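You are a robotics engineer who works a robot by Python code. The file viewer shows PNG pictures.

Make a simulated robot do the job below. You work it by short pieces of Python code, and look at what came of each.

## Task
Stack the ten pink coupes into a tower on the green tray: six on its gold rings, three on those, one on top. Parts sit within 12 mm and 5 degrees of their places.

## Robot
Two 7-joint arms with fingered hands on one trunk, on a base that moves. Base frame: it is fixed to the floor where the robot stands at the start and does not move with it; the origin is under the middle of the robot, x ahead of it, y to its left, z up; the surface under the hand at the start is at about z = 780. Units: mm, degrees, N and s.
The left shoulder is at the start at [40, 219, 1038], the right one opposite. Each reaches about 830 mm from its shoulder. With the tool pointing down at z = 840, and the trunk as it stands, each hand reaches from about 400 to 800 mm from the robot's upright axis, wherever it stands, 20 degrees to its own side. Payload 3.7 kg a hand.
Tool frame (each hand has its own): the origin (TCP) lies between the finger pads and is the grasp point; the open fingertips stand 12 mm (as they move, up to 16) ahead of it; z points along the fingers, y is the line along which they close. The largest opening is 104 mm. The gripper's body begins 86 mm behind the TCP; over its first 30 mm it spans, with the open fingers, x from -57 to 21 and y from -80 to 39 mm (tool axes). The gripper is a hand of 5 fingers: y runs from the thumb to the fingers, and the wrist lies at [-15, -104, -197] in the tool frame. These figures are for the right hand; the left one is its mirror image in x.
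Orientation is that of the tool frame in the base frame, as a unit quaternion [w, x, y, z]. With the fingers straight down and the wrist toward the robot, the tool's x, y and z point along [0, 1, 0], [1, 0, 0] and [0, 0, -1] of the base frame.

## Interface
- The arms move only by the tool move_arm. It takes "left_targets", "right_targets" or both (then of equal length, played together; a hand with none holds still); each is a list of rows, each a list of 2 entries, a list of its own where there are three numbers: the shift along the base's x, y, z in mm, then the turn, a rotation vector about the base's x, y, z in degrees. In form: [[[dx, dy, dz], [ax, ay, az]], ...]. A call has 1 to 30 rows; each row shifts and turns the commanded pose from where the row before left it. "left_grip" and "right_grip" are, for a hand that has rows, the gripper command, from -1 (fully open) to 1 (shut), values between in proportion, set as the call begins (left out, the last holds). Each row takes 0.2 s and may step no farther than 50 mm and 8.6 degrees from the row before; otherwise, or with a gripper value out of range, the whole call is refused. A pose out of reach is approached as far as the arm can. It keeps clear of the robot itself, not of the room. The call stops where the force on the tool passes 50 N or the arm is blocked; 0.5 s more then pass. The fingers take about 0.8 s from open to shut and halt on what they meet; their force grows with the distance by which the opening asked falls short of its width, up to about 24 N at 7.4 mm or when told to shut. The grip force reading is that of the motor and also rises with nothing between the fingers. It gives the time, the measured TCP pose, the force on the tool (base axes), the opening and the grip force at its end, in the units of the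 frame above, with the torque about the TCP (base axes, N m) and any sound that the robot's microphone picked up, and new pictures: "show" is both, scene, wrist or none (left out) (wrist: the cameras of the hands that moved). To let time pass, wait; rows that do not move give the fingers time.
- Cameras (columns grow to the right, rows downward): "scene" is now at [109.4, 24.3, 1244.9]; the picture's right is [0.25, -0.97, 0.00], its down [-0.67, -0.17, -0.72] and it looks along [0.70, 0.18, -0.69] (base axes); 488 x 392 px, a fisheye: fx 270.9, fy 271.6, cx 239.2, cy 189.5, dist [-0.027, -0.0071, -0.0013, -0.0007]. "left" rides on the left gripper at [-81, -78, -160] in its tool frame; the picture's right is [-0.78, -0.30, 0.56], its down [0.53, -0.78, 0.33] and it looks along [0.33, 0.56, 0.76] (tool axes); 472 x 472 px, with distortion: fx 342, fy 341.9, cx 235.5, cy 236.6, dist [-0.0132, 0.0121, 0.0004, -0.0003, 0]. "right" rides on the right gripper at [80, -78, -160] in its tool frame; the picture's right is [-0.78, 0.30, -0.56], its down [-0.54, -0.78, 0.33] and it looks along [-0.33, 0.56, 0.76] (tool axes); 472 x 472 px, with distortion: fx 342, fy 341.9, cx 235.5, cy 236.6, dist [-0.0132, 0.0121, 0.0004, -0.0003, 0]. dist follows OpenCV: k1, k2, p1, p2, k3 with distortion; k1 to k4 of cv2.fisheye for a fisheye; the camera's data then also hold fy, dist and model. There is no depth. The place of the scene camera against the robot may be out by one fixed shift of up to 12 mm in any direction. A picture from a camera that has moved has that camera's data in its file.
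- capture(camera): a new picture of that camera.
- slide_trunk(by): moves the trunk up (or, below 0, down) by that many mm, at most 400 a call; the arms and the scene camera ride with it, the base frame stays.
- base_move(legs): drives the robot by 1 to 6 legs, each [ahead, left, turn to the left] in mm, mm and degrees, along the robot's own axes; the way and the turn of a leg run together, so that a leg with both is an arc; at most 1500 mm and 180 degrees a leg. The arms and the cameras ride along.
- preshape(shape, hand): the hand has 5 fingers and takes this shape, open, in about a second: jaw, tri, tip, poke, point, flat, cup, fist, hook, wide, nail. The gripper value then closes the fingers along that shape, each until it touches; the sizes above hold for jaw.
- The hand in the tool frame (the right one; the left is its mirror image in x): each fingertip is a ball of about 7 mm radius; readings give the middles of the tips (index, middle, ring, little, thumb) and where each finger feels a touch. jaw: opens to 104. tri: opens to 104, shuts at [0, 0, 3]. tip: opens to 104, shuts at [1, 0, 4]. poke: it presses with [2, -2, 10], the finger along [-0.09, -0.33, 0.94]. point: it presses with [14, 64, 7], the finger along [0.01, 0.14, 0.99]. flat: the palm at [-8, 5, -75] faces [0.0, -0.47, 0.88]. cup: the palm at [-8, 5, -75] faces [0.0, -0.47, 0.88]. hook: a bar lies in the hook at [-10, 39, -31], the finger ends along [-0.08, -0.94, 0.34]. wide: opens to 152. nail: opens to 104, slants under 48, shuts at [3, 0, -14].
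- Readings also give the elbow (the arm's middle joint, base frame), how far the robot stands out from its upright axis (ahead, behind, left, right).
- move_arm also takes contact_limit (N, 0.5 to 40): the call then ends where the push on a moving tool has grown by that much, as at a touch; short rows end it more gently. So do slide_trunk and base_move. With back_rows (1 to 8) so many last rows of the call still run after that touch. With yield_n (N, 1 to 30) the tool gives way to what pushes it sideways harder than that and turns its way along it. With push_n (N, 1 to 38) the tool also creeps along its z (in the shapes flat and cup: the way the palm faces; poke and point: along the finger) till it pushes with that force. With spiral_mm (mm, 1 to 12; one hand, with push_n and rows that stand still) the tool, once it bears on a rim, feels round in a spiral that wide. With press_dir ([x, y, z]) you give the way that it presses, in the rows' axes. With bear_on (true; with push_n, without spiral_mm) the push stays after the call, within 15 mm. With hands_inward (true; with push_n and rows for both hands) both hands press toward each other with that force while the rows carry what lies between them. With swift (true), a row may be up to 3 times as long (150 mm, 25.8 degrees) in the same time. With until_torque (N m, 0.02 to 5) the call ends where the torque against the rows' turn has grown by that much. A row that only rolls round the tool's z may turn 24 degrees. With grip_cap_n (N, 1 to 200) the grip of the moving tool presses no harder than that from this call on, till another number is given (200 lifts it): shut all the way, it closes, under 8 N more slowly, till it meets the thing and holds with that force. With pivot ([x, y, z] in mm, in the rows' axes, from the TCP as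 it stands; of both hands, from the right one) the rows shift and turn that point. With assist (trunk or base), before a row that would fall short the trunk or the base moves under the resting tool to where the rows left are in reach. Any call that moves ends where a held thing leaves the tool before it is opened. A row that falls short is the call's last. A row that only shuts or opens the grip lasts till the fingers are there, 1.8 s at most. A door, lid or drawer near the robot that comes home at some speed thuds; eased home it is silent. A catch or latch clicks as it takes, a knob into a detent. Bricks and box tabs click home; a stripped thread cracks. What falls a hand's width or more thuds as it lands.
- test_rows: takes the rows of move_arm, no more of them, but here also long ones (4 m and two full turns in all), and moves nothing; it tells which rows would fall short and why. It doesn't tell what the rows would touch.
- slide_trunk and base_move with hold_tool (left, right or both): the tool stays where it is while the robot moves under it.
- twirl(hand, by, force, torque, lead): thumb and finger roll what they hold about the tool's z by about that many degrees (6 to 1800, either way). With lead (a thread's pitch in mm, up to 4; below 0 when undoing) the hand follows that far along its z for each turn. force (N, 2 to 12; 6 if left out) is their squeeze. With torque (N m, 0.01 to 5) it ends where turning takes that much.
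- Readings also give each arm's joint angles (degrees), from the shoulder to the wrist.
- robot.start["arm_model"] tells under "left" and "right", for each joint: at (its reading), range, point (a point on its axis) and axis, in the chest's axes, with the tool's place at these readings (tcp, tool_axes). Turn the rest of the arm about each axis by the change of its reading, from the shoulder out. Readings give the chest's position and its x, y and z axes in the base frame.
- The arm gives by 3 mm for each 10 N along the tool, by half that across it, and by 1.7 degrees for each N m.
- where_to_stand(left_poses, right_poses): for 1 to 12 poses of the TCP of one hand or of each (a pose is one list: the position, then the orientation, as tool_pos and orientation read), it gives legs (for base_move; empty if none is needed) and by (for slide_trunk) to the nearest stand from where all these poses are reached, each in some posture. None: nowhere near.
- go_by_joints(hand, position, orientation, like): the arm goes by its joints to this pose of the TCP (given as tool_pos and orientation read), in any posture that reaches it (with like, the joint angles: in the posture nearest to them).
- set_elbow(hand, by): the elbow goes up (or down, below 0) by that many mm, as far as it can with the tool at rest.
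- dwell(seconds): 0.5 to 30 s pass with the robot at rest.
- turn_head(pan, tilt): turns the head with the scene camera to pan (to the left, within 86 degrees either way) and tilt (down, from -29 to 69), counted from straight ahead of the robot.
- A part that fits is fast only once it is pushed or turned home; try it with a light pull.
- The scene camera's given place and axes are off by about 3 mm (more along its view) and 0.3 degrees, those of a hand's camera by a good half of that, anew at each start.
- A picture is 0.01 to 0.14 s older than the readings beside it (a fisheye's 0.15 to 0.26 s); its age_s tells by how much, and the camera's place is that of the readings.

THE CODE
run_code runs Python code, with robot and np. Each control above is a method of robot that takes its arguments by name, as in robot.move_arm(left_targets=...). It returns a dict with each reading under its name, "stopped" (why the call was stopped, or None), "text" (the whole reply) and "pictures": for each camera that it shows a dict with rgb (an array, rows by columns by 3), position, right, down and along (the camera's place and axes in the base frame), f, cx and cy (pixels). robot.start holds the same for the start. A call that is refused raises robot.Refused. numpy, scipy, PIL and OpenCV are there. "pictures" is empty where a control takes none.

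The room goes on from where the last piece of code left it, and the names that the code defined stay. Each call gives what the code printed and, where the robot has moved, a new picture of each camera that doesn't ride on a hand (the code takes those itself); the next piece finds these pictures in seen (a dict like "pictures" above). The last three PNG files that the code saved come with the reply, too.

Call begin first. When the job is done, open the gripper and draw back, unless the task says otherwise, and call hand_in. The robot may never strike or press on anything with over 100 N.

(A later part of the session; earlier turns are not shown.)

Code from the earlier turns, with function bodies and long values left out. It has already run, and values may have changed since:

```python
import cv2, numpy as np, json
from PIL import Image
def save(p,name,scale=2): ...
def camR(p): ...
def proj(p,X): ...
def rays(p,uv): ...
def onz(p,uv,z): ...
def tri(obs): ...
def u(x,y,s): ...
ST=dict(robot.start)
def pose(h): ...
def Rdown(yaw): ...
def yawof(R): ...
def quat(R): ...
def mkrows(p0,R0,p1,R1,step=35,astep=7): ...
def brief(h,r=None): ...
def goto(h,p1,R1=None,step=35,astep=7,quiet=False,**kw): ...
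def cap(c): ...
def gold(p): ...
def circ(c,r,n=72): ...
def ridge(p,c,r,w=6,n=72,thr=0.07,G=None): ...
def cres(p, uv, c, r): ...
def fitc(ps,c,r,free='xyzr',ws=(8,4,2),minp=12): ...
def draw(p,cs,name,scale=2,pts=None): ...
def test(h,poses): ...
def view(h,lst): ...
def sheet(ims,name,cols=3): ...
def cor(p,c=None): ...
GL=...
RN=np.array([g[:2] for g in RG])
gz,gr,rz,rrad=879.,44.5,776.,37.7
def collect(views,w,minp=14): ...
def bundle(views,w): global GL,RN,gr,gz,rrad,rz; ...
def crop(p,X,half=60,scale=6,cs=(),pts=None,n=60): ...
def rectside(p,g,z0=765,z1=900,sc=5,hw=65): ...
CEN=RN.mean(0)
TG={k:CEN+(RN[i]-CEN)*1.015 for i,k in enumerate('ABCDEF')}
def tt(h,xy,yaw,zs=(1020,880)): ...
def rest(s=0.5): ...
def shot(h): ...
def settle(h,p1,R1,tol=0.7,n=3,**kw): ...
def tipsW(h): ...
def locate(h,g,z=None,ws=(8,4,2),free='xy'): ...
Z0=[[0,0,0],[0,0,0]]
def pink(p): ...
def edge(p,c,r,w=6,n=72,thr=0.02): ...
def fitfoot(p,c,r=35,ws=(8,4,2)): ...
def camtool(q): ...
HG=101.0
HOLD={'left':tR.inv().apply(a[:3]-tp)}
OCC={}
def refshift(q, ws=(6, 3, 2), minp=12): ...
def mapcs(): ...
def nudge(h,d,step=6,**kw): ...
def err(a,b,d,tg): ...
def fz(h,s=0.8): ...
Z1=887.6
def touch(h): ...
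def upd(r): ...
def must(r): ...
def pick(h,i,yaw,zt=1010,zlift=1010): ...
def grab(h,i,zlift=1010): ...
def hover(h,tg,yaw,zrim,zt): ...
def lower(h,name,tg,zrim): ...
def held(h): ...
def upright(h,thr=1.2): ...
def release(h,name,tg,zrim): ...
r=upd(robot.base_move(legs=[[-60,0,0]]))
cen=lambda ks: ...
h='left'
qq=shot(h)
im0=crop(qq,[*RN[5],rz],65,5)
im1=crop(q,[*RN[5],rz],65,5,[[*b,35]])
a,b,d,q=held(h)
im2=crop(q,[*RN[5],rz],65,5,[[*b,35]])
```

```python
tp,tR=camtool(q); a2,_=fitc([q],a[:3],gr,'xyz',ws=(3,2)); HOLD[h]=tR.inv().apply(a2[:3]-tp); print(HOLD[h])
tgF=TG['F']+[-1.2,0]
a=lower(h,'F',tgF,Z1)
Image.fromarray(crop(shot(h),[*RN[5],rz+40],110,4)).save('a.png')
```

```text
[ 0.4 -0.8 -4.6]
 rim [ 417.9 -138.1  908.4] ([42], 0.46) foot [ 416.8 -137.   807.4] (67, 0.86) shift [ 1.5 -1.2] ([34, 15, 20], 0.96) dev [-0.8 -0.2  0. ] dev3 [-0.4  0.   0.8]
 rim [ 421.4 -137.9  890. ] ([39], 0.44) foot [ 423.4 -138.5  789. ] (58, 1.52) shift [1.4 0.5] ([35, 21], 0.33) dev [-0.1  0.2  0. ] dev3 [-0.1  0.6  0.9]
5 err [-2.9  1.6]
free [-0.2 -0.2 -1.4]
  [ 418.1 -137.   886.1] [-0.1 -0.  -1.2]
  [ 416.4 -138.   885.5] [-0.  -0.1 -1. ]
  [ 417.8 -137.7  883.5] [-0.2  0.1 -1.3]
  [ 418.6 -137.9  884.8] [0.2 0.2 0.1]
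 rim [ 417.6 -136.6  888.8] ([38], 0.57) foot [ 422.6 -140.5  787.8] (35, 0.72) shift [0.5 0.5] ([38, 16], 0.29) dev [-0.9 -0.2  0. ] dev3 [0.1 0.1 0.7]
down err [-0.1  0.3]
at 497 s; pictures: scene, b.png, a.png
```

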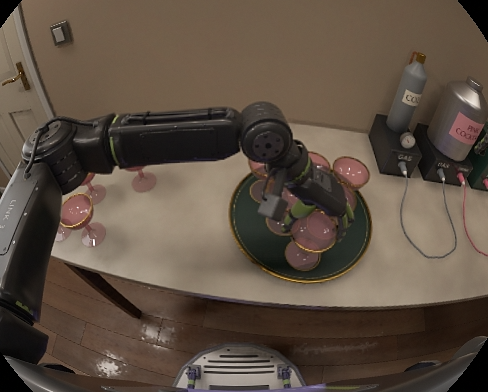

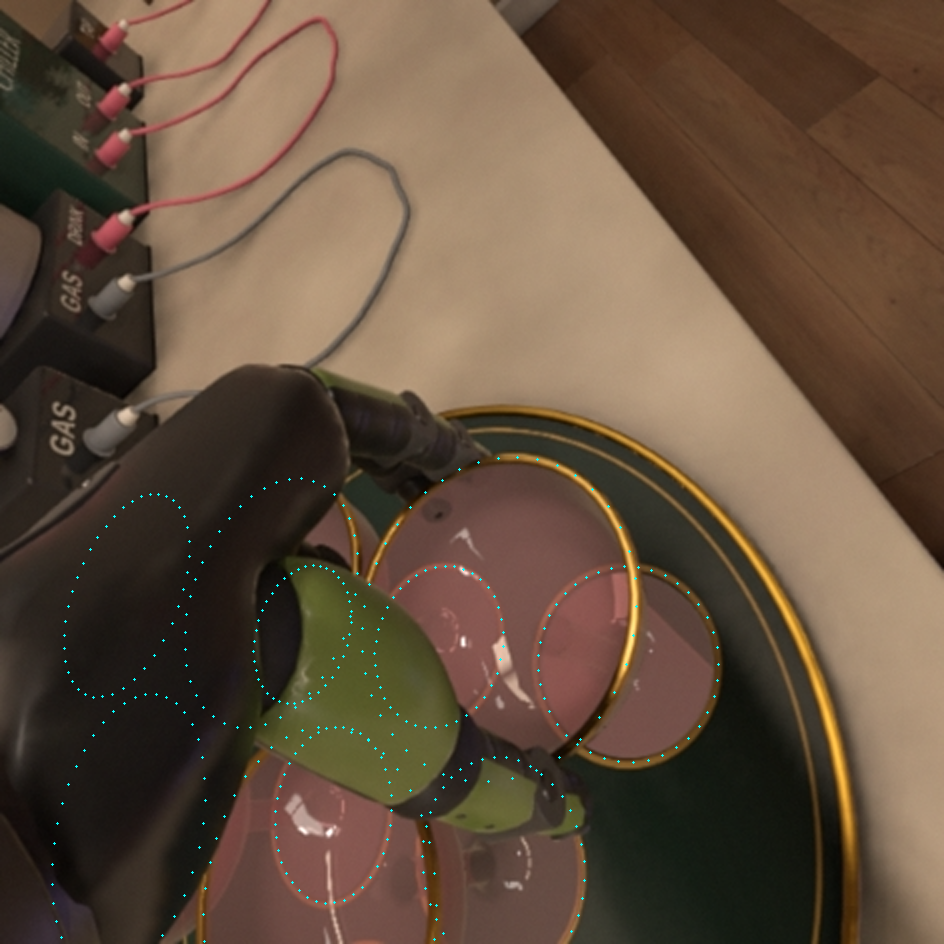

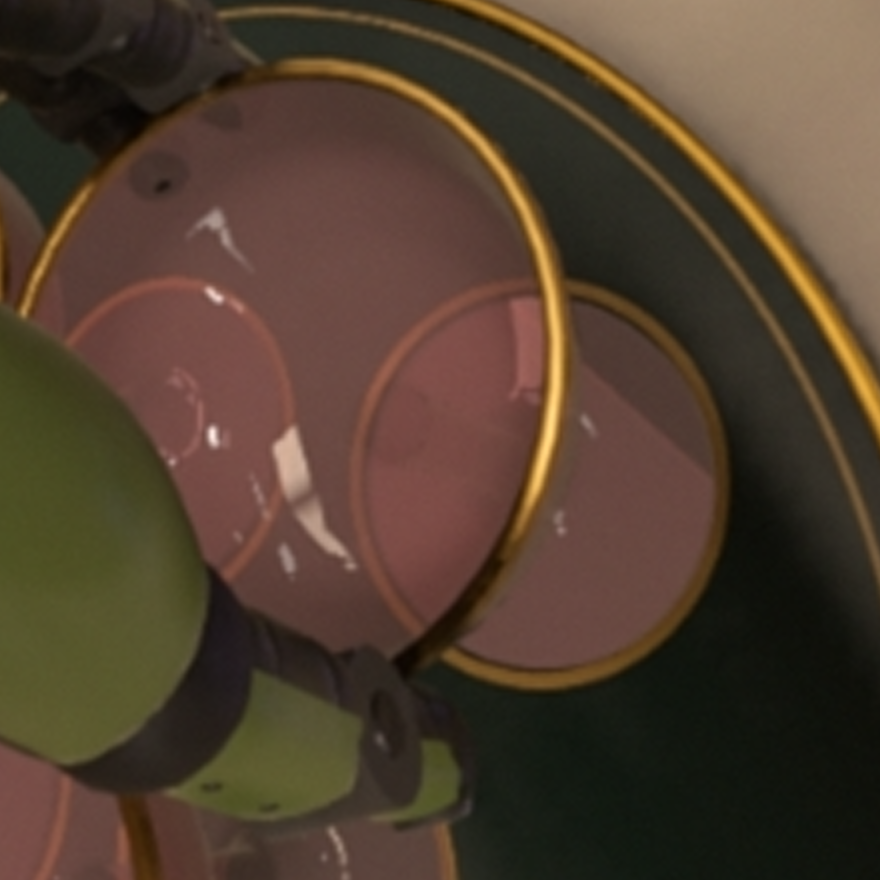

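```python
release('left','F',tgF,Z1)
def survey(views,keys):
    out={}
    for k in keys:
        res=[]
        for q in views:
            x,inf=fitc([q],OCC[k],gr,'xy',ws=(4,3,2),minp=30)
            if x is not None: res.append(x[:2])
        x3,inf=fitc(views,OCC[k],gr,'xyz',ws=(4,3,2),minp=20)
        out[k]=np.mean(res,0) if res else OCC[k][:2]; print(k,OCC[k],'->',out[k],np.array(res).std(0) if res else None,len(res),'3d',x3[:3] if x3 is not None else None)
    return out
must(goto('left',[*pose('left')[0][:2],1030],step=25))
V=[]
for p,y in (([500,-60,1040],-70),([520,-20,1030],-40),([560,-30,1040],-15)):
    t=test('left',[(p,Rdown(y))])
    if 'every row' not in t['text']: print(t['text'][:200]); continue
    must(goto('left',p,Rdown(y),step=25,astep=6,quiet=True)); rest(); V.append(shot('left'))
o=survey(V,'ABCDEF')
sheet([draw(q,mapcs()[6:],None,1) for q in V]+[cv2.resize(draw(shot('scene'),mapcs()[6:],None,2)[250:722,380:852],(472,472))],'a.png',2)
```

```text
open 100.0 None [ 0.1 -0.  -0.1] [[-8.7, 58.0, 3.2], [9.5, 59.0, 3.9], [25.3, -6.8, -54.8], [37.0, -7.8, -62.5], [0.4, -59.3, 1.6]]
placed F [ 419.2 -134.7  887.6] ([60], 0.29) free z [ 419.5 -135.   889.7   44.1] off target [2.2 2. ] [ 1.2 -0.8] ([31, 25, 28, 18], 0.63)
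left t 508.2 [ 418.9 -139.  1030.9] yaw -98.0 tilt 0.5 F [-0.3, 0.2, 0.2] op 100.0 gf 0.2 stop None
A [592.6 -66.  887.6] -> [592.9 -66.3] [0.2 0.6] 3 3d [592.2 -66.2 888.9]
B [ 579.6 -158.9  887.6] -> [ 579.8 -158.7] [0.5 0.3] 3 3d [ 579.2 -158.4  889.2]
C [ 565.3 -252.4  887.6] -> [ 565.2 -252.4] [0.2 0.1] 2 3d [ 565.5 -252.8  887.2]
D [ 504.5 -100.6  887.6] -> [ 504.5 -100. ] [0.1 0.5] 3 3d [504.2 -99.9 888.7]
E [ 491.3 -194.9  887.6] -> [ 490.6 -194.9] [0.4 0.1] 2 3d [ 488.9 -192.7  892.8]
F [ 419.2 -134.7  887.6] -> [ 417.8 -135.9] [0. 0.] 1 3d [ 418.  -133.5  892.6]
at 518 s; pictures: scene, c.png, a.png
```

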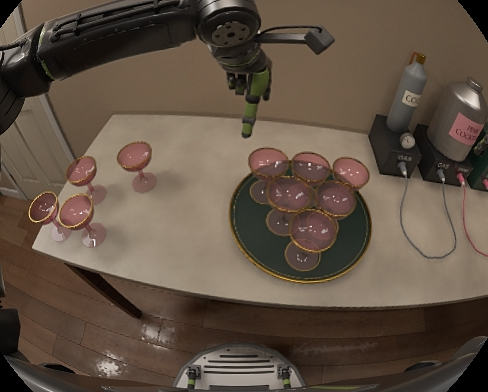

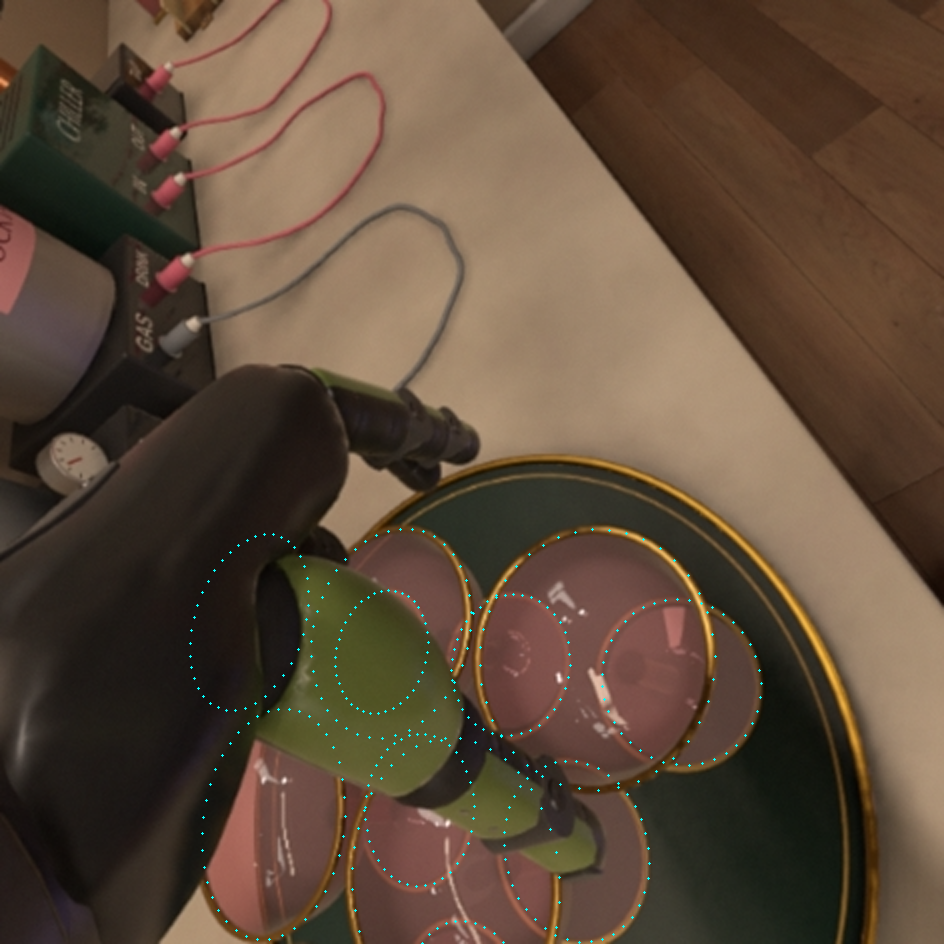

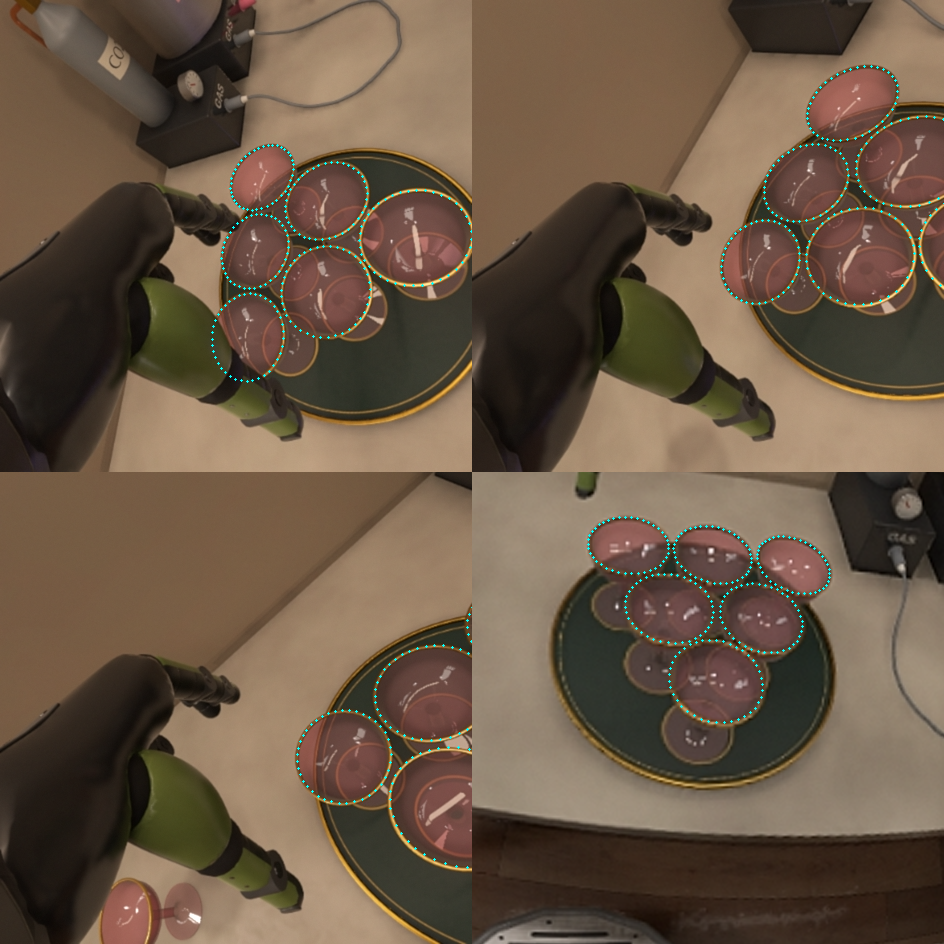

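```python
for k in 'ABCDEF': OCC[k][:2]=(OCC[k][:2]+o[k])/2
OCC['F'][:2]=[418.1,-135.8]
for k,ks in (('P','ABD'),('Q','BCE'),('T','DEF')): TG[k]=cen(ks)
c2=np.mean([TG[k] for k in 'PQT'],0)
for k in 'PQT': TG[k]=c2+(TG[k]-c2)*1.008
print({k:TG[k] for k in 'PQT'},[np.linalg.norm(TG[a_]-TG[b_]) for a_,b_ in ('PQ','QT','TP')])
Z2=991.0
pick('left',4,-25,zt=1020,zlift=1040)
hover('left',TG['Q'],-38,Z2,1070); upright('left')
```

```text
{'P': array([ 559.2, -108.1]), 'Q': array([ 545.5, -202.5]), 'T': array([ 470.7, -143.6])} [np.float64(95.39242077966438), np.float64(95.11597705583102), np.float64(95.37824666615057)]
935 [631.8 253.2 880.9  44.1] ([64], 0.1)
902 [632.7 253.6 880.9  44.1] ([49], 0.13) [633.3 254.2 901.8] elbow [293.9, 465.2, 1118.1]
877 [632.9 251.9 880.9  44.1] ([43], 0.07) [632.9 251.1 878.1] [632.2 251.3 878. ]
grip 85.1 6.3 [[-8.4, 42.8, -7.0], [6.6, 39.5, 2.4], None, None, [-1.0, -44.4, -7.9]]
lift F [-0.1  0.5 -1.3] rim [632.6 251.4 899.6  44.1] ([43], 0.21) foot [629.7 250.6 798.6] (68, 0.25) HOLD [ 0.5  0.5 -2.1]
left t 542.6 [ 632.7  251.4 1038.6] yaw -25.2 tilt 0.3 F [0.2, -0.8, -1.0] op 81.6 gf 5.7 stop None
left t 548.8 [ 547.3 -204.7 1070.1] yaw -37.8 tilt 0.3 F [0.2, -0.3, -1.4] op 81.6 gf 5.7 stop None
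 rim [ 548.6 -203.7 1072.5] ([45], 0.31) foot [ 545.2 -205.1  971.5] (48, 0.5) shift [-0.3  1.2] ([18, 61, 48, 34, 25, 13], 0.47) dev [0.2 0.5 0. ] dev3 [ 1.   0.3 -1.1]
err [-1.7  3.2] elbow [378.2, 148.6, 1227.3] [113.0, -9.2, -89.6, 64.1, 89.0, -67.0, 40.4]
 rim [ 548.6 -203.7 1072.5] ([44], 0.27) foot [ 545.3 -204.9  971.5] (50, 0.6) shift [-0.3  1.1] ([18, 61, 48, 34, 24, 13], 0.45) dev [0.2 0.5 0. ] dev3 [ 0.8  0.3 -0.8]
lean [2.3 1.9]
at 553 s; pictures: scene, a.png, b.png
```

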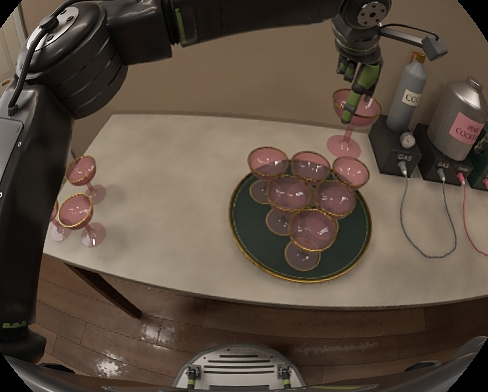

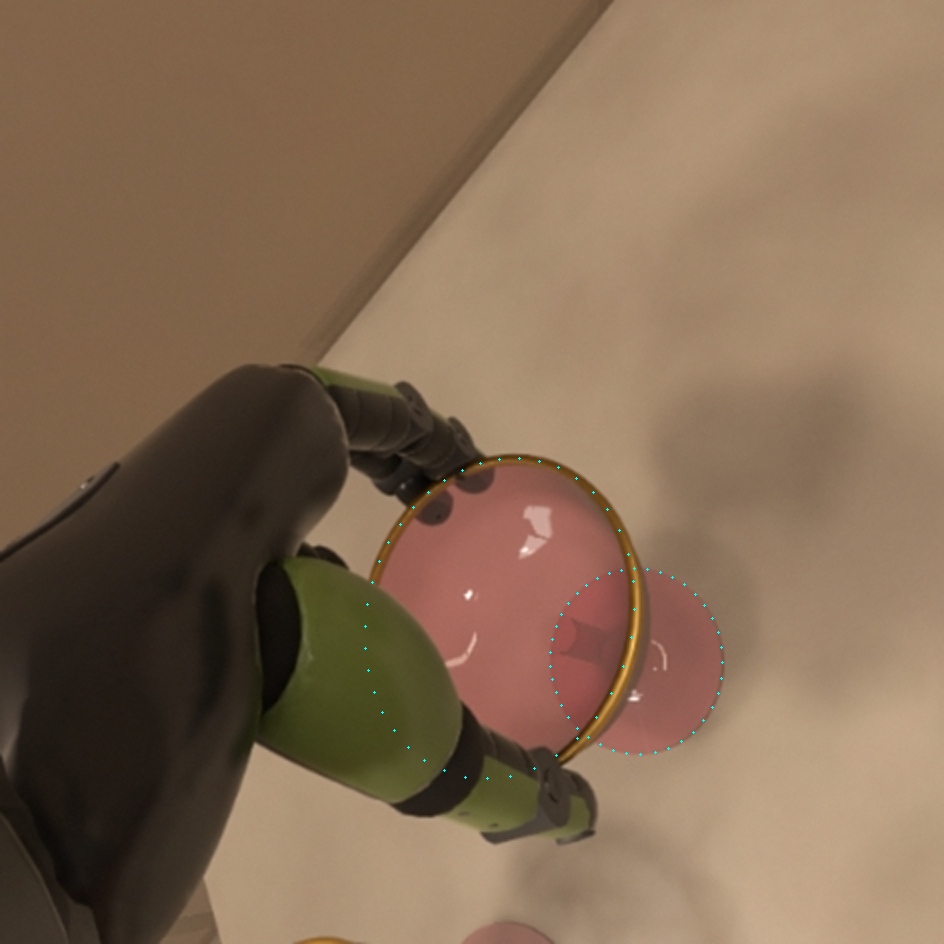

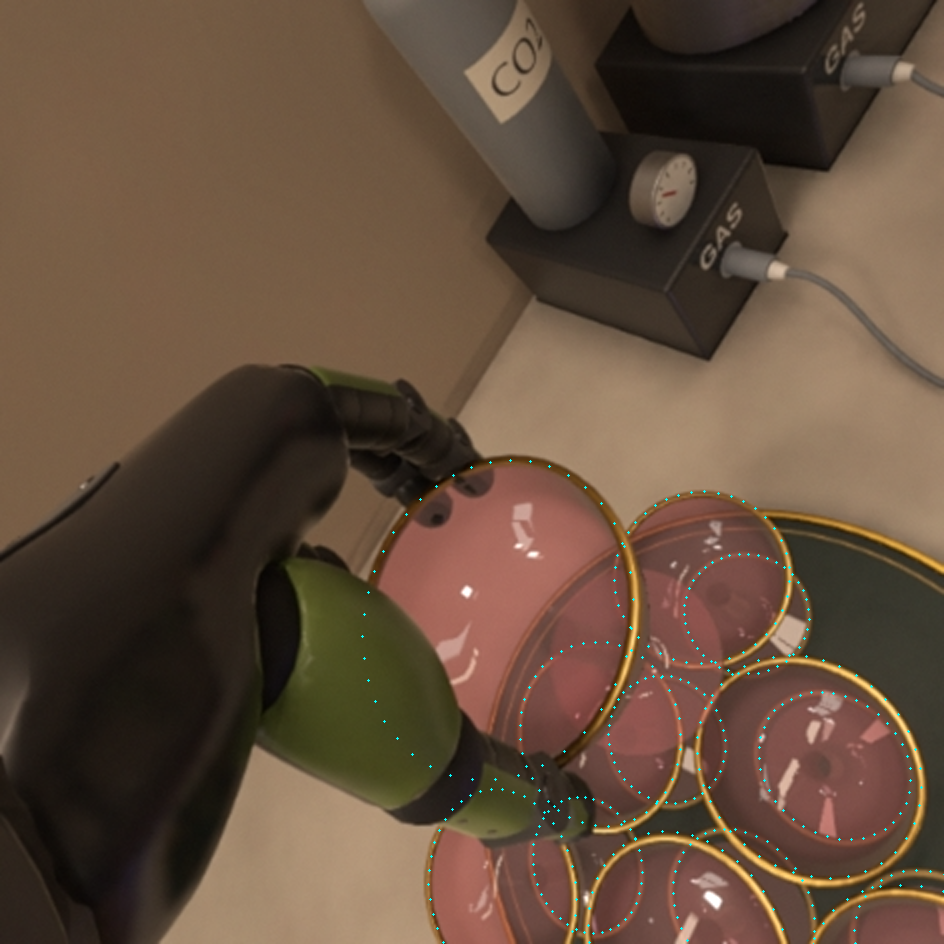

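```python
def lower(h,name,tg,zrim,last=4):
    rest(); a,b,d,q=held(h); e=err(a,None,d,tg); assert np.linalg.norm(e)<7
    must(nudge(h,[*e,0],step=3))
    for dz,st in ((45,8),(20,4),(8,2.5)):
        if a[2]-zrim<dz+2: continue
        must(nudge(h,[0,0,zrim+dz-a[2]],step=st,contact_limit=3)); rest()
        a,b,d,q=held(h); e=err(a,None,d,tg); print(dz,'err',e); assert np.linalg.norm(e)<5
        if np.linalg.norm(e)>0.6: must(nudge(h,[*(e*0.7),0],step=2))
    f0=fz(h,1.5); print('free',f0); assert f0[2]<-0.7
    must(nudge(h,[0,0,-max(0.5,a[2]-zrim-last)],step=1)); rest()
    a,b,d,q=held(h); e=err(a,None,d,tg); print('err',e); f=fz(h)
    if np.linalg.norm(e)>1.0 and f[2]<f0[2]+0.5: must(nudge(h,[*(e*0.7),0],step=2))
    for k in range(18):
        f=fz(h); print(' ',pose(h)[0],f)
        if f[2]>f0[2]+1.1: break
        must(nudge(h,[0,0,-0.5]))
    else: raise RuntimeError('no contact')
    a,b,d,q=held(h); print('down err',err(a,None,d,tg),'z',a[2]); draw(q,mapcs()[6:]+[a],'b.png',2)
    Image.fromarray(crop(shot('scene'),[*tg,zrim-70],75,6)).save('a.png')
    return a
a=lower('left','Q',TG['Q'],Z2)
```

```text
rim [ 549.1 -203.5 1073.2] ([38], 0.24) foot [ 547.1 -202.7  972.2] (48, 0.68) shift [0.8 1.3] ([19, 61, 50, 34, 25, 12], 0.47) dev [0.3 0.4 0. ] dev3 [-1.6  0.9  2.6]
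 rim [ 545.  -200.2 1034.8] ([41], 0.33) foot [ 544.  -198.   933.8] (46, 0.49) shift [0.2 1. ] ([14, 50, 43, 34, 23, 12], 0.53) dev [-0.3  0.5  0. ] dev3 [-1.5  0.9  1.9]
45 err [ 0.6 -1.3]
 rim [ 544.2 -201.7 1012.1] ([40], 0.31) foot [ 543.4 -199.3  911.1] (48, 0.76) shift [0.2 1.3] ([50, 39, 31, 24], 0.52) dev [-0.4  0.5  0. ] dev3 [-1.9  1.   2.4]
20 err [1.4 0.5]
 rim [ 547.1 -201.7  997.9] ([42], 0.14) foot [ 544.3 -202.7  896.9] (45, 0.43) shift [ 0.3 -0.2] ([44, 39, 30, 23], 0.52) dev [0.3 0.8 0. ] dev3 [0.2 0.8 0.1]
8 err [-1.4 -1. ]
free [ 0.  -0.1 -1.2]
 rim [ 545.4 -202.5  994.7] ([41], 0.25) foot [ 544.8 -201.2  893.7] (42, 0.37) shift [1.  0.3] ([46, 38, 27, 25], 0.38) dev [-0.6  0.6  0. ] dev3 [-2.1  1.1  2.4]
err [1.1 0.4]
  [ 544.5 -204.1  992.7] [ 0.1 -0.1 -1.2]
  [ 545.3 -203.8  992.4] [-0.2 -0.2 -1.4]
  [ 545.5 -202.5  992.2] [ 0.2 -0.  -1.5]
  [ 545.5 -202.5  992.2] [ 0.2 -0.3 -1.6]
  [ 544.4 -202.2  990.2] [-0.1 -0.2 -1.4]
  [ 544.4 -202.2  990.2] [ 0.  -0.  -1.1]
  [ 545.4 -203.2  990. ] [ 0.  -0.1 -1.2]
  [ 543.3 -203.3  988.2] [-0.1  0.3 -1.3]
  [ 543.4 -203.9  989. ] [ 0.3  0.2 -1.1]
  [ 543.5 -204.1  988.7] [0.1 0.1 0.1]
 rim [ 544.5 -202.5  992.5] ([42], 0.26) foot [ 543.1 -201.7  891.5] (39, 0.58) shift [0.3 1.3] ([52, 40, 29, 26], 0.7) dev [-0.1  0.5  0. ] dev3 [-1.3  0.9  1.7]
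down err [1.3 1.3] z 992.5269452500662
at 593 s; pictures: scene, b.png, a.png
```

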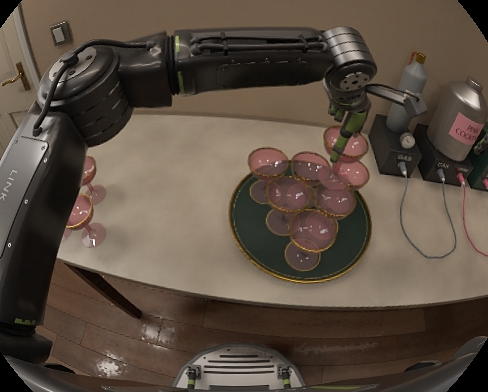

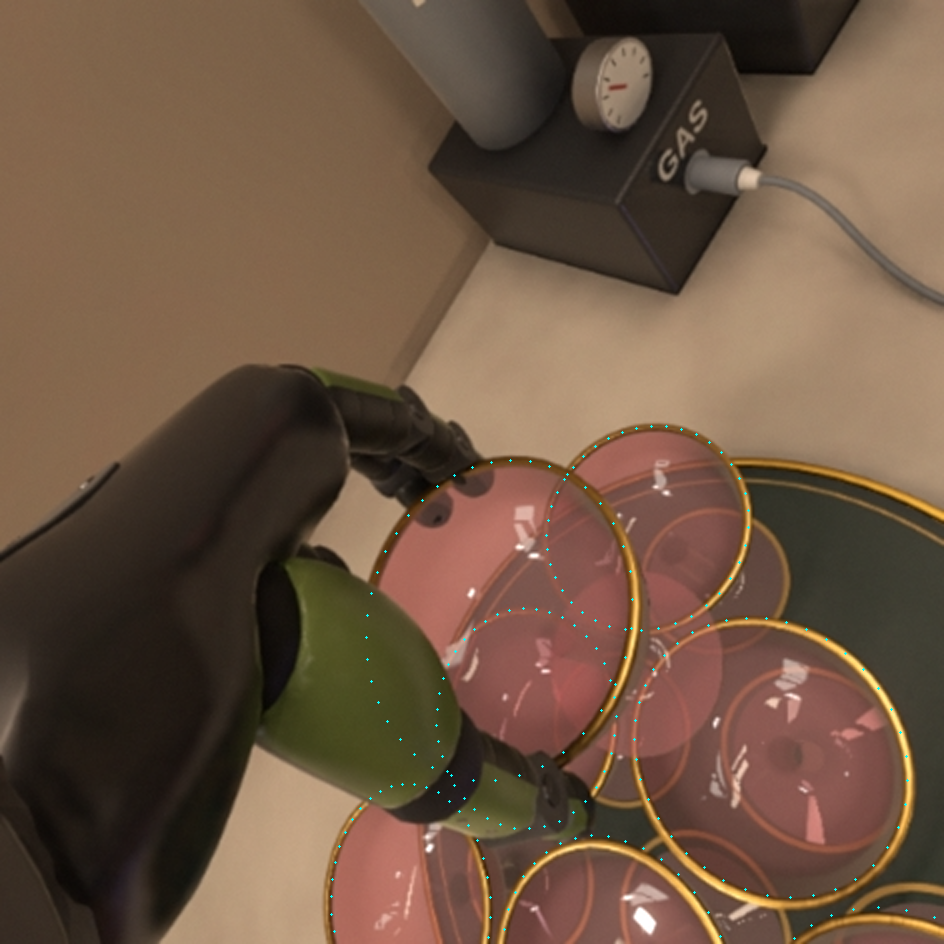

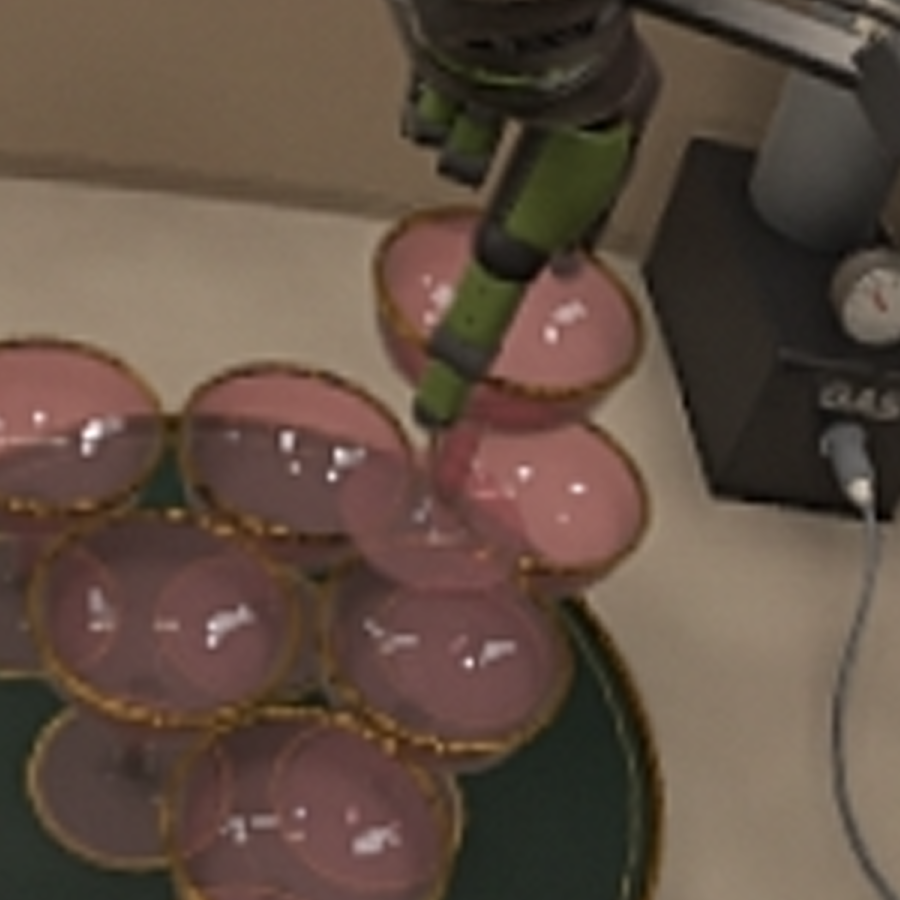

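```python
Z2=991.5
release('left','Q',TG['Q'],Z2)
assert np.linalg.norm(OCC['Q'][:2]-TG['Q'])<4
must(goto('left',[*pose('left')[0][:2],1080],step=20,quiet=True))
must(goto('left',[560,150,1080],Rdown(-20),step=30,quiet=True))
pick('left',3,-10,zt=1020,zlift=1040)
```

```text
open 102.6 None [-0.1 -0.   0.1] [[-9.2, 58.1, 3.0], [8.7, 59.5, 3.6], [25.3, -7.3, -56.1], [36.5, -7.7, -62.0], [0.0, -60.0, 1.9]]
placed Q [ 544.  -202.6  991.5] ([66], 0.24) free z [ 545.  -201.5  990.9   44.1] off target [-1.5 -0.2] [0.8 1. ] ([16, 55, 41, 31, 21, 13], 0.5)
935 [586.8 393.1 880.9  44.1] ([62], 0.45)
902 [587.2 393.7 880.9  44.1] ([48], 0.23) [588.1 394.  901.5] elbow [207.8, 516.2, 1106.0]
877 [587.9 393.2 880.9  44.1] ([46], 0.42) [587.3 392.4 876.4] [585.8 392.4 876.4]
grip 88.1 6.3 [[-7.2, 42.1, -8.8], [7.7, 40.3, 2.3], None, None, [-0.3, -45.3, -9.1]]
lift F [-0.2 -0.1 -1.5] rim [584.  394.5 902.7  44.1] ([44], 0.14) foot [582.8 396.3 801.7] (63, 0.27) HOLD [ 1.5 -1.2 -5.1]
left t 629.6 [ 584.1  391.4 1041. ] yaw -10.1 tilt 0.3 F [-0.3, 0.4, -0.9] op 87.9 gf 6.0 stop None
at 630 s; pictures: scene, c.png, a.png
```

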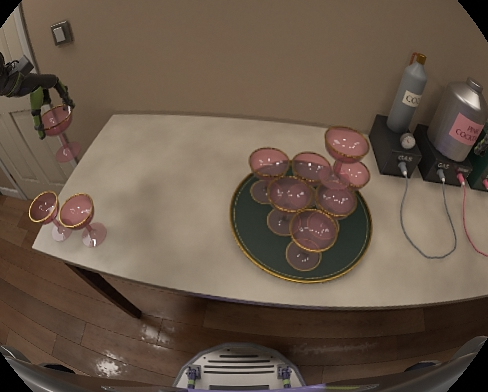

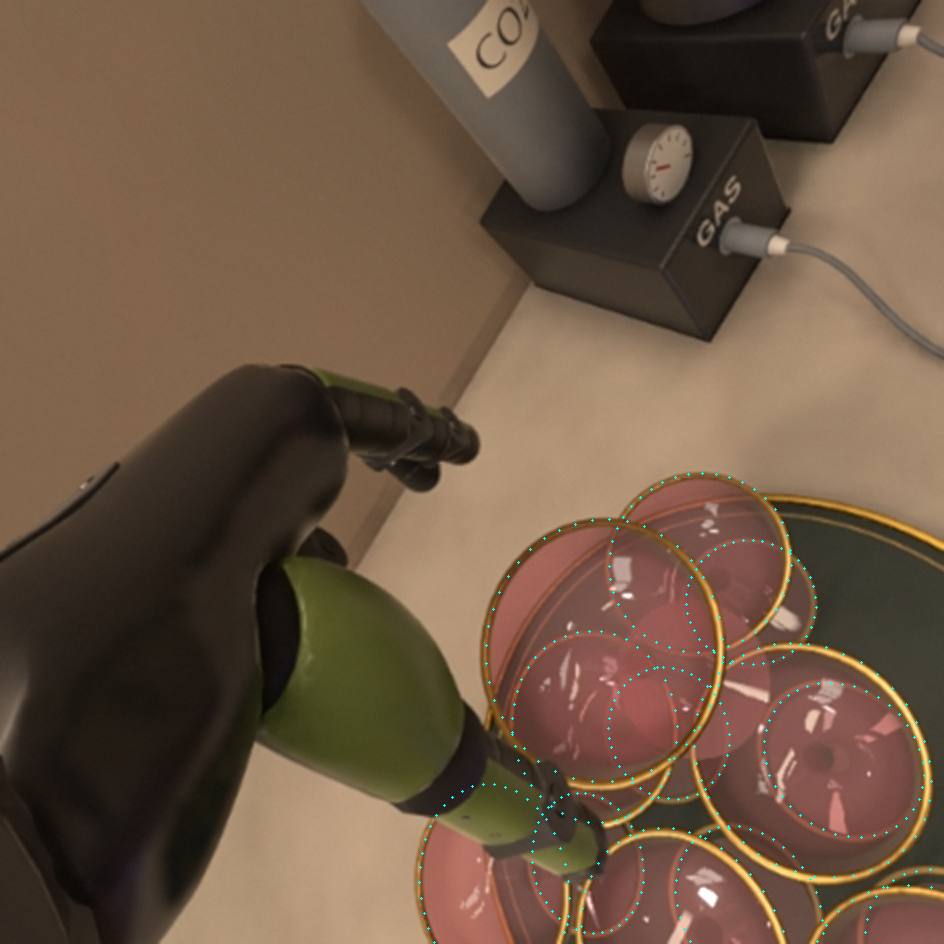

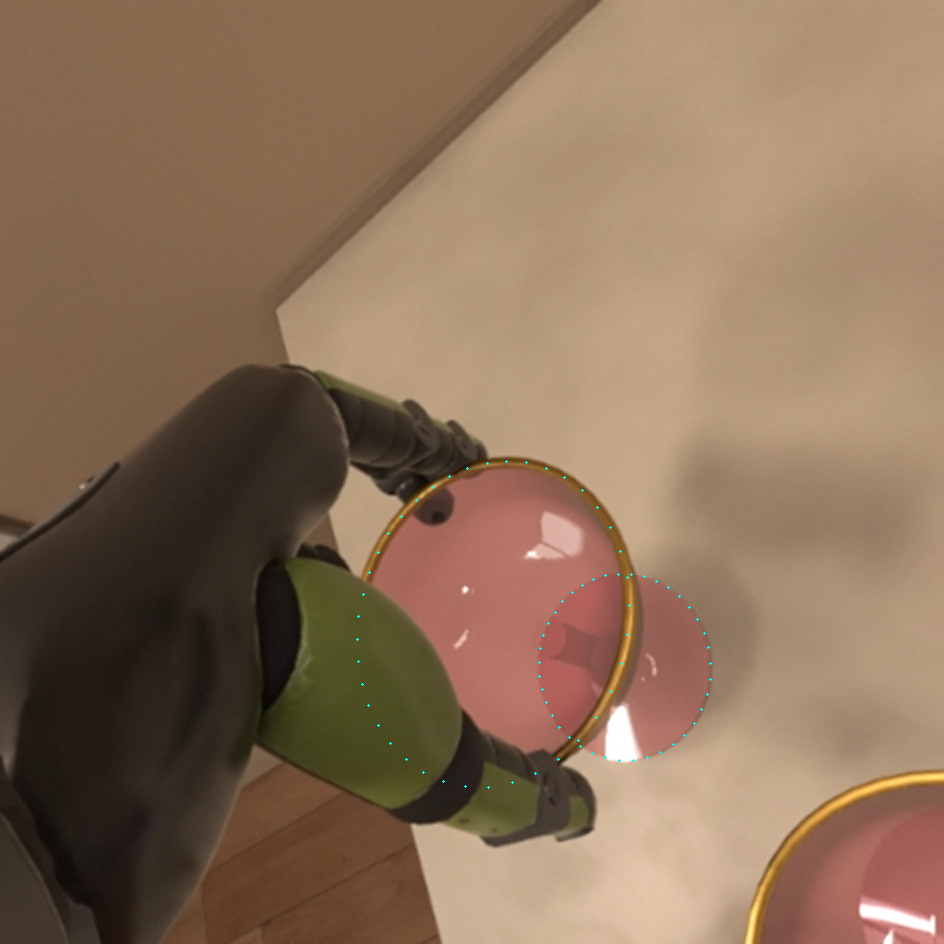

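```python
OCC['Q'][:2]=[544.4,-202.2]
hover('left',TG['P'],-38,Z2,1120); upright('left')
a=lower('left','P',TG['P'],Z2)
```

```text
left t 638.8 [ 562.5 -112.2 1119.9] yaw -37.7 tilt 0.3 F [0.3, 0.5, -1.7] op 89.2 gf 5.6 stop None
 rim [ 562.6 -108.2 1124.8] ([41], 0.47) foot [ 563.  -104.3 1023.8] (60, 0.44) shift [-0.3  1.3] ([30, 25, 22, 64, 32, 65], 0.58) dev [0.5 0.2 0. ] dev3 [ 1.9 -0.2 -1.7]
err [-3.9 -0.5] elbow [381.9, 231.0, 1236.1] [113.9, 5.4, -83.5, 73.6, 90.1, -73.2, 34.8]
 rim [ 562.2 -107.6 1124.8] ([39], 1.0) foot [ 566.   -97.8 1023.8] (52, 0.29) shift [-0.2  1.4] ([33, 26, 22, 66, 31, 65], 0.58) dev [0.1 0.8 0. ] dev3 [ 2.2  0.1 -6.3]
lean [-4.8 -9.1]
 rim [ 562.5 -108.6 1124.8] ([40], 0.7) foot [ 565.9 -103.5 1023.8] (62, 0.5) shift [-0.2  1.4] ([31, 25, 21, 63, 33, 64], 0.59) dev [ 0.4 -0.3  0. ] dev3 [ 1.6 -0.8 -3.1]
 rim [ 559.5 -105.6 1035.8] ([40], 1.12) foot [561.3 -97.2 934.8] (31, 0.65) shift [0.6 0.1] ([21, 28, 14, 51, 12, 60], 0.76) dev [0.7 0.8 0. ] dev3 [ 3.  -0.7 -6. ]
45 err [ 0.3 -2.4]
 rim [ 556.1 -108.7 1008.7] ([41], 1.29) foot [558.9 -98.3 907.7] (46, 1.0) shift [-1.8 -1. ] ([20, 31, 16, 49, 67], 0.6) dev [-0.9  0.9  0. ] dev3 [ 1.1  0.2 -2.5]
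20 err [ 1.3 -0.3]
 rim [ 558. -109. 1002.] ([39], 0.61) foot [ 559.  -102.9  901. ] (43, 0.44) shift [-0.4 -0.6] ([16, 34, 17, 39, 67], 0.73) dev [-0.1  0.2  0. ] dev3 [ 2.  -0.6 -2.8]
8 err [0.9 0.4]
free [-0.1  0.3 -1.5]
 rim [ 558.4 -109.   995.7] ([39], 0.63) foot [ 559.3 -102.9  894.7] (44, 0.54) shift [ 0.2 -1.7] ([19, 37, 17, 41, 68], 0.8) dev [-1.1  0.9  0. ] dev3 [ 1.2  0.1 -2.9]
err [ 1.1 -0.8]
  [ 558.8 -109.7  991.1] [ 0.1  0.4 -1.1]
  [ 558.9 -109.7  990.7] [-0.   0.4 -0.4]
  [ 559.4 -109.7  989.9] [ 0.1  0.5 -0.3]
 rim [ 558.5 -107.3  994.1] ([39], 0.5) foot [ 558.2 -101.8  893.1] (40, 0.51) shift [-1.3 -0.6] ([20, 35, 19, 43, 69], 0.76) dev [0.1 0.7 0. ] dev3 [ 2.6 -0.3 -3.2]
down err [-0.6 -1.4] z 994.1432835250093
at 671 s; pictures: scene, b.png, a.png
```

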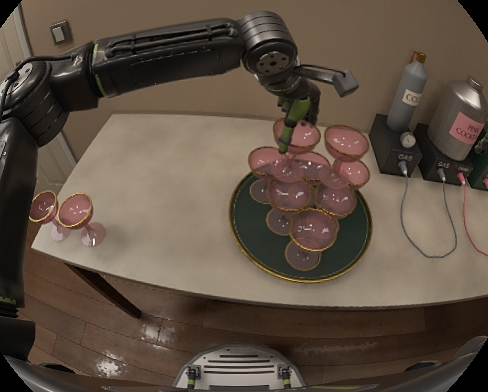

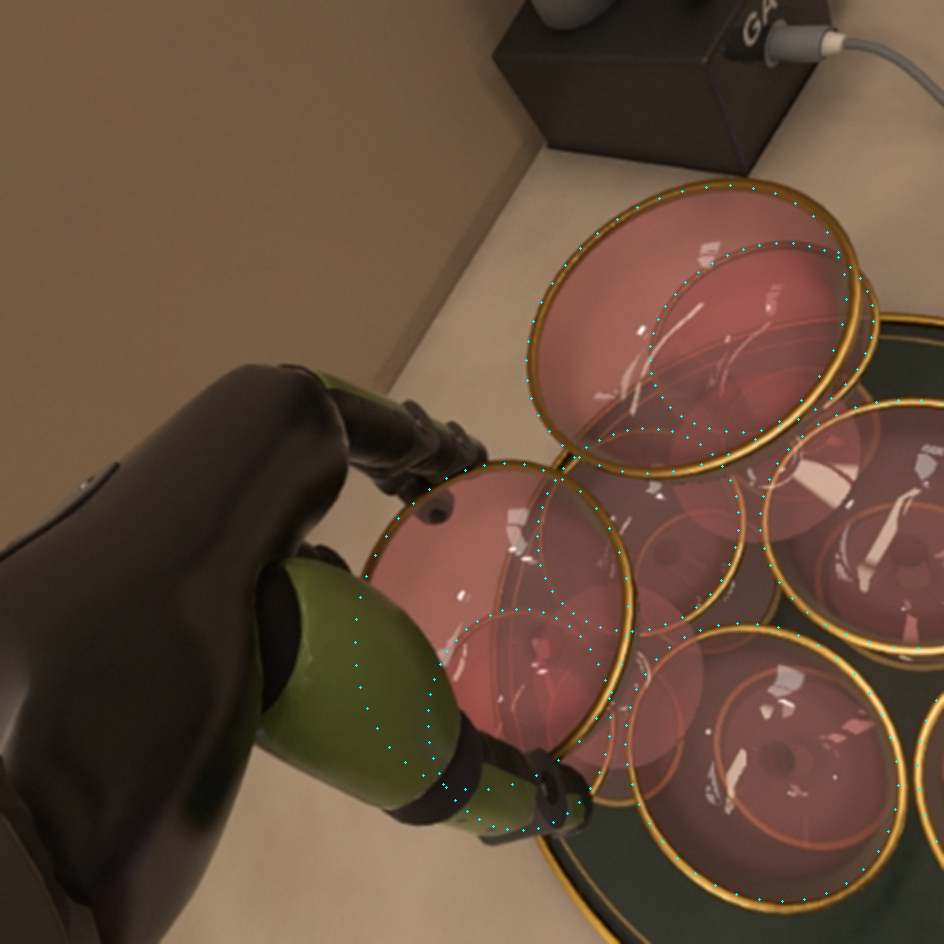

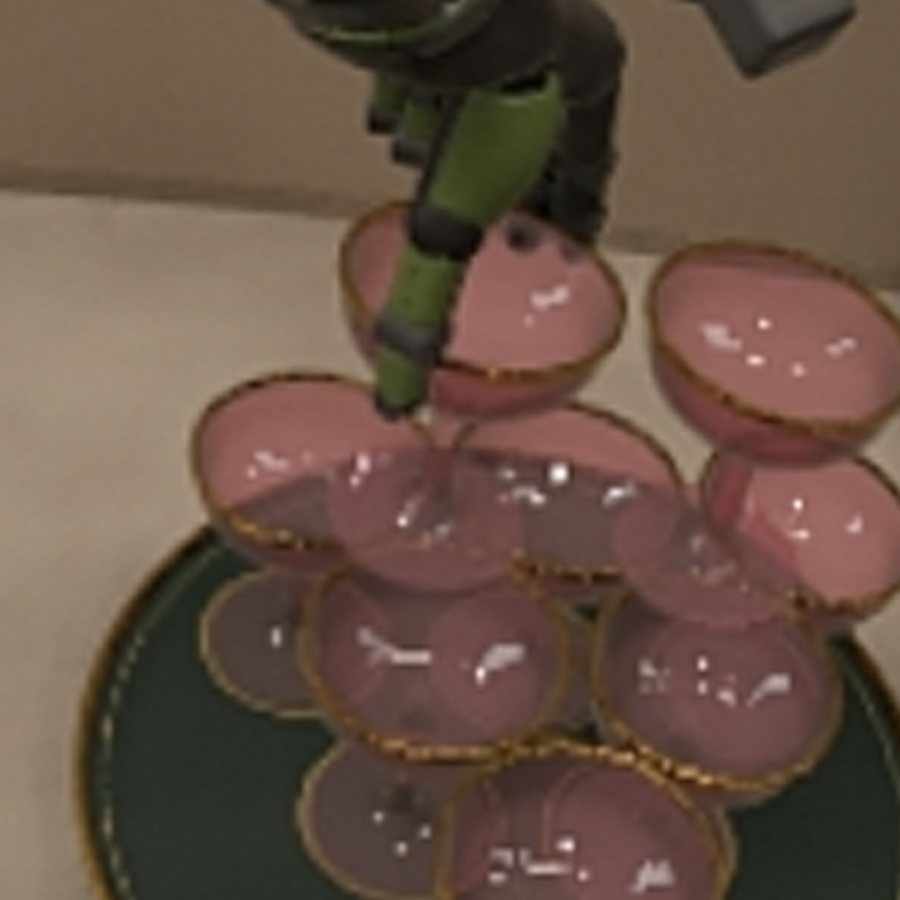

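```python
h='left'
for k in range(4):
    must(nudge(h,[-0.3,1.2,-0.35])); f=fz(h); print(f,touch(h)); a,b,d,q=held(h)
    if f[2]>1.0: break
draw(q,mapcs()[6:]+[a,[*b,35]],'b.png',2);
```

```text
[ 0.   0.  -0.4] [[-6.8, 42.9, -5.8], [8.3, 40.4, 2.3], None, None, [1.4, -45.3, -9.7]]
 rim [ 560.2 -107.3  994.7] ([36], 0.32) foot [ 559.1 -103.1  893.7] (40, 0.38) shift [ 1.1 -2. ] ([20, 34, 17, 39, 70], 0.8) dev [-0.6  1.2  0. ] dev3 [ 2.3  0.3 -3.7]
[-0.  -0.2 -0.7] [[-7.1, 45.0, -6.1], [8.1, 39.7, 2.4], None, None, [0.1, -44.7, -9.0]]
 rim [ 557.1 -104.6  994.6] ([37], 0.28) foot [ 555.5 -100.8  893.6] (42, 0.38) shift [-0.8 -0.6] ([22, 37, 21, 39, 66], 0.89) dev [-0.4  0.6  0. ] dev3 [ 2.4 -0.1 -3.5]
[-0.3  0.2 -0.5] [[-7.4, 44.4, -6.1], [9.2, 40.1, 3.6], None, None, [0.1, -43.8, -8.0]]
 rim [ 559.5 -104.   993.7] ([37], 0.23) foot [ 558.3 -100.6  892.7] (45, 0.46) shift [ 0.5 -1.1] ([22, 36, 15, 45, 69], 0.71) dev [-0.1  0.9  0. ] dev3 [ 2.8  0.1 -3.6]
[-0.6  0.5  1.4] [[-6.2, 43.5, -5.5], [7.7, 41.1, 4.4], None, None, [0.2, -43.8, -7.2]]
 rim [ 558.4 -103.   994.5] ([38], 0.38) foot [ 557.3 -100.9  893.5] (42, 0.44) shift [ 0. -1.] ([25, 36, 17, 37, 69], 0.78) dev [0.  0.7 0. ] dev3 [ 2.4  0.  -3.1]
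at 683 s; pictures: scene, b.png
```

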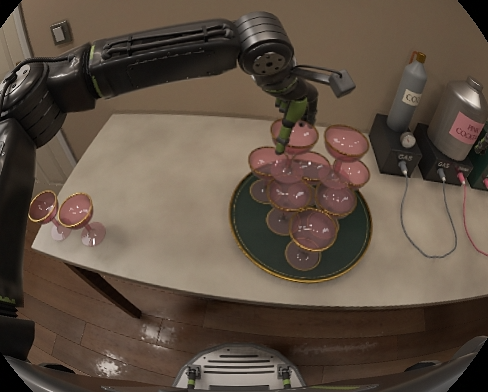

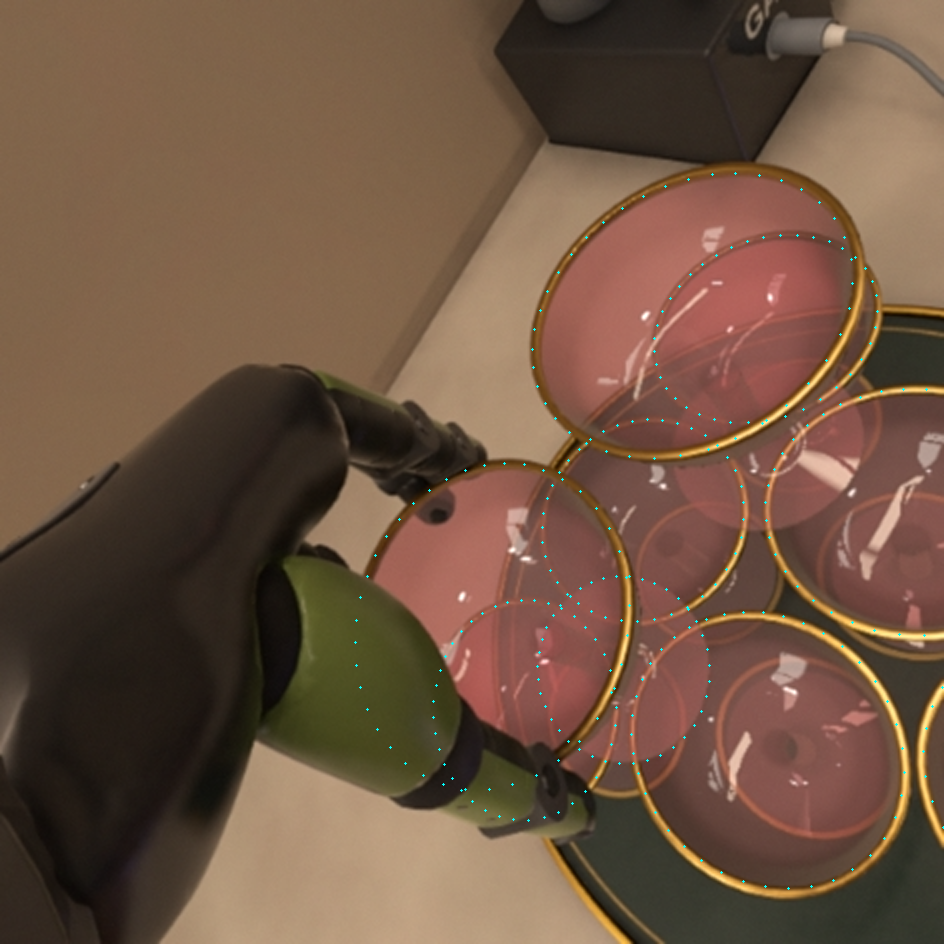

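```python
upd(robot.move_arm(left_targets=[Z0]*3,left_grip=-1)); f=fz(h,1.0); print(f,touch(h),ST[h+'_fingertips'])
q=shot(h); x,inf=fitc([q],[559,-102,Z2],gr,'xy'); d,idd=refshift(q); tp,tR=camtool(q); b,ib=fitfoot(q,[*x[:2],Z2-HG])
print(x,inf,b,ib,d,idd,tp,tR.inv().apply(x[:3]-tp))
draw(q,mapcs()[6:]+[x,[*b,35]],'b.png',2);
```

```text
[-0.2 -0.  -0.1] None [[-8.0, 58.5, 2.1], [8.6, 59.4, 4.1], [24.1, -8.0, -54.7], [35.7, -7.8, -62.1], [0.5, -59.9, 1.3]]
[ 560.5 -101.4  991.5   44.1] ([42], 0.11) [ 559.  -101.   890.5] (43, 0.51) [ 1.1 -1.1] ([29, 37, 18, 48, 68], 0.8) [ 559.2 -105.7  988.7] [ 4.2 -1.6 -2.8]
at 692 s; pictures: scene, b.png
```

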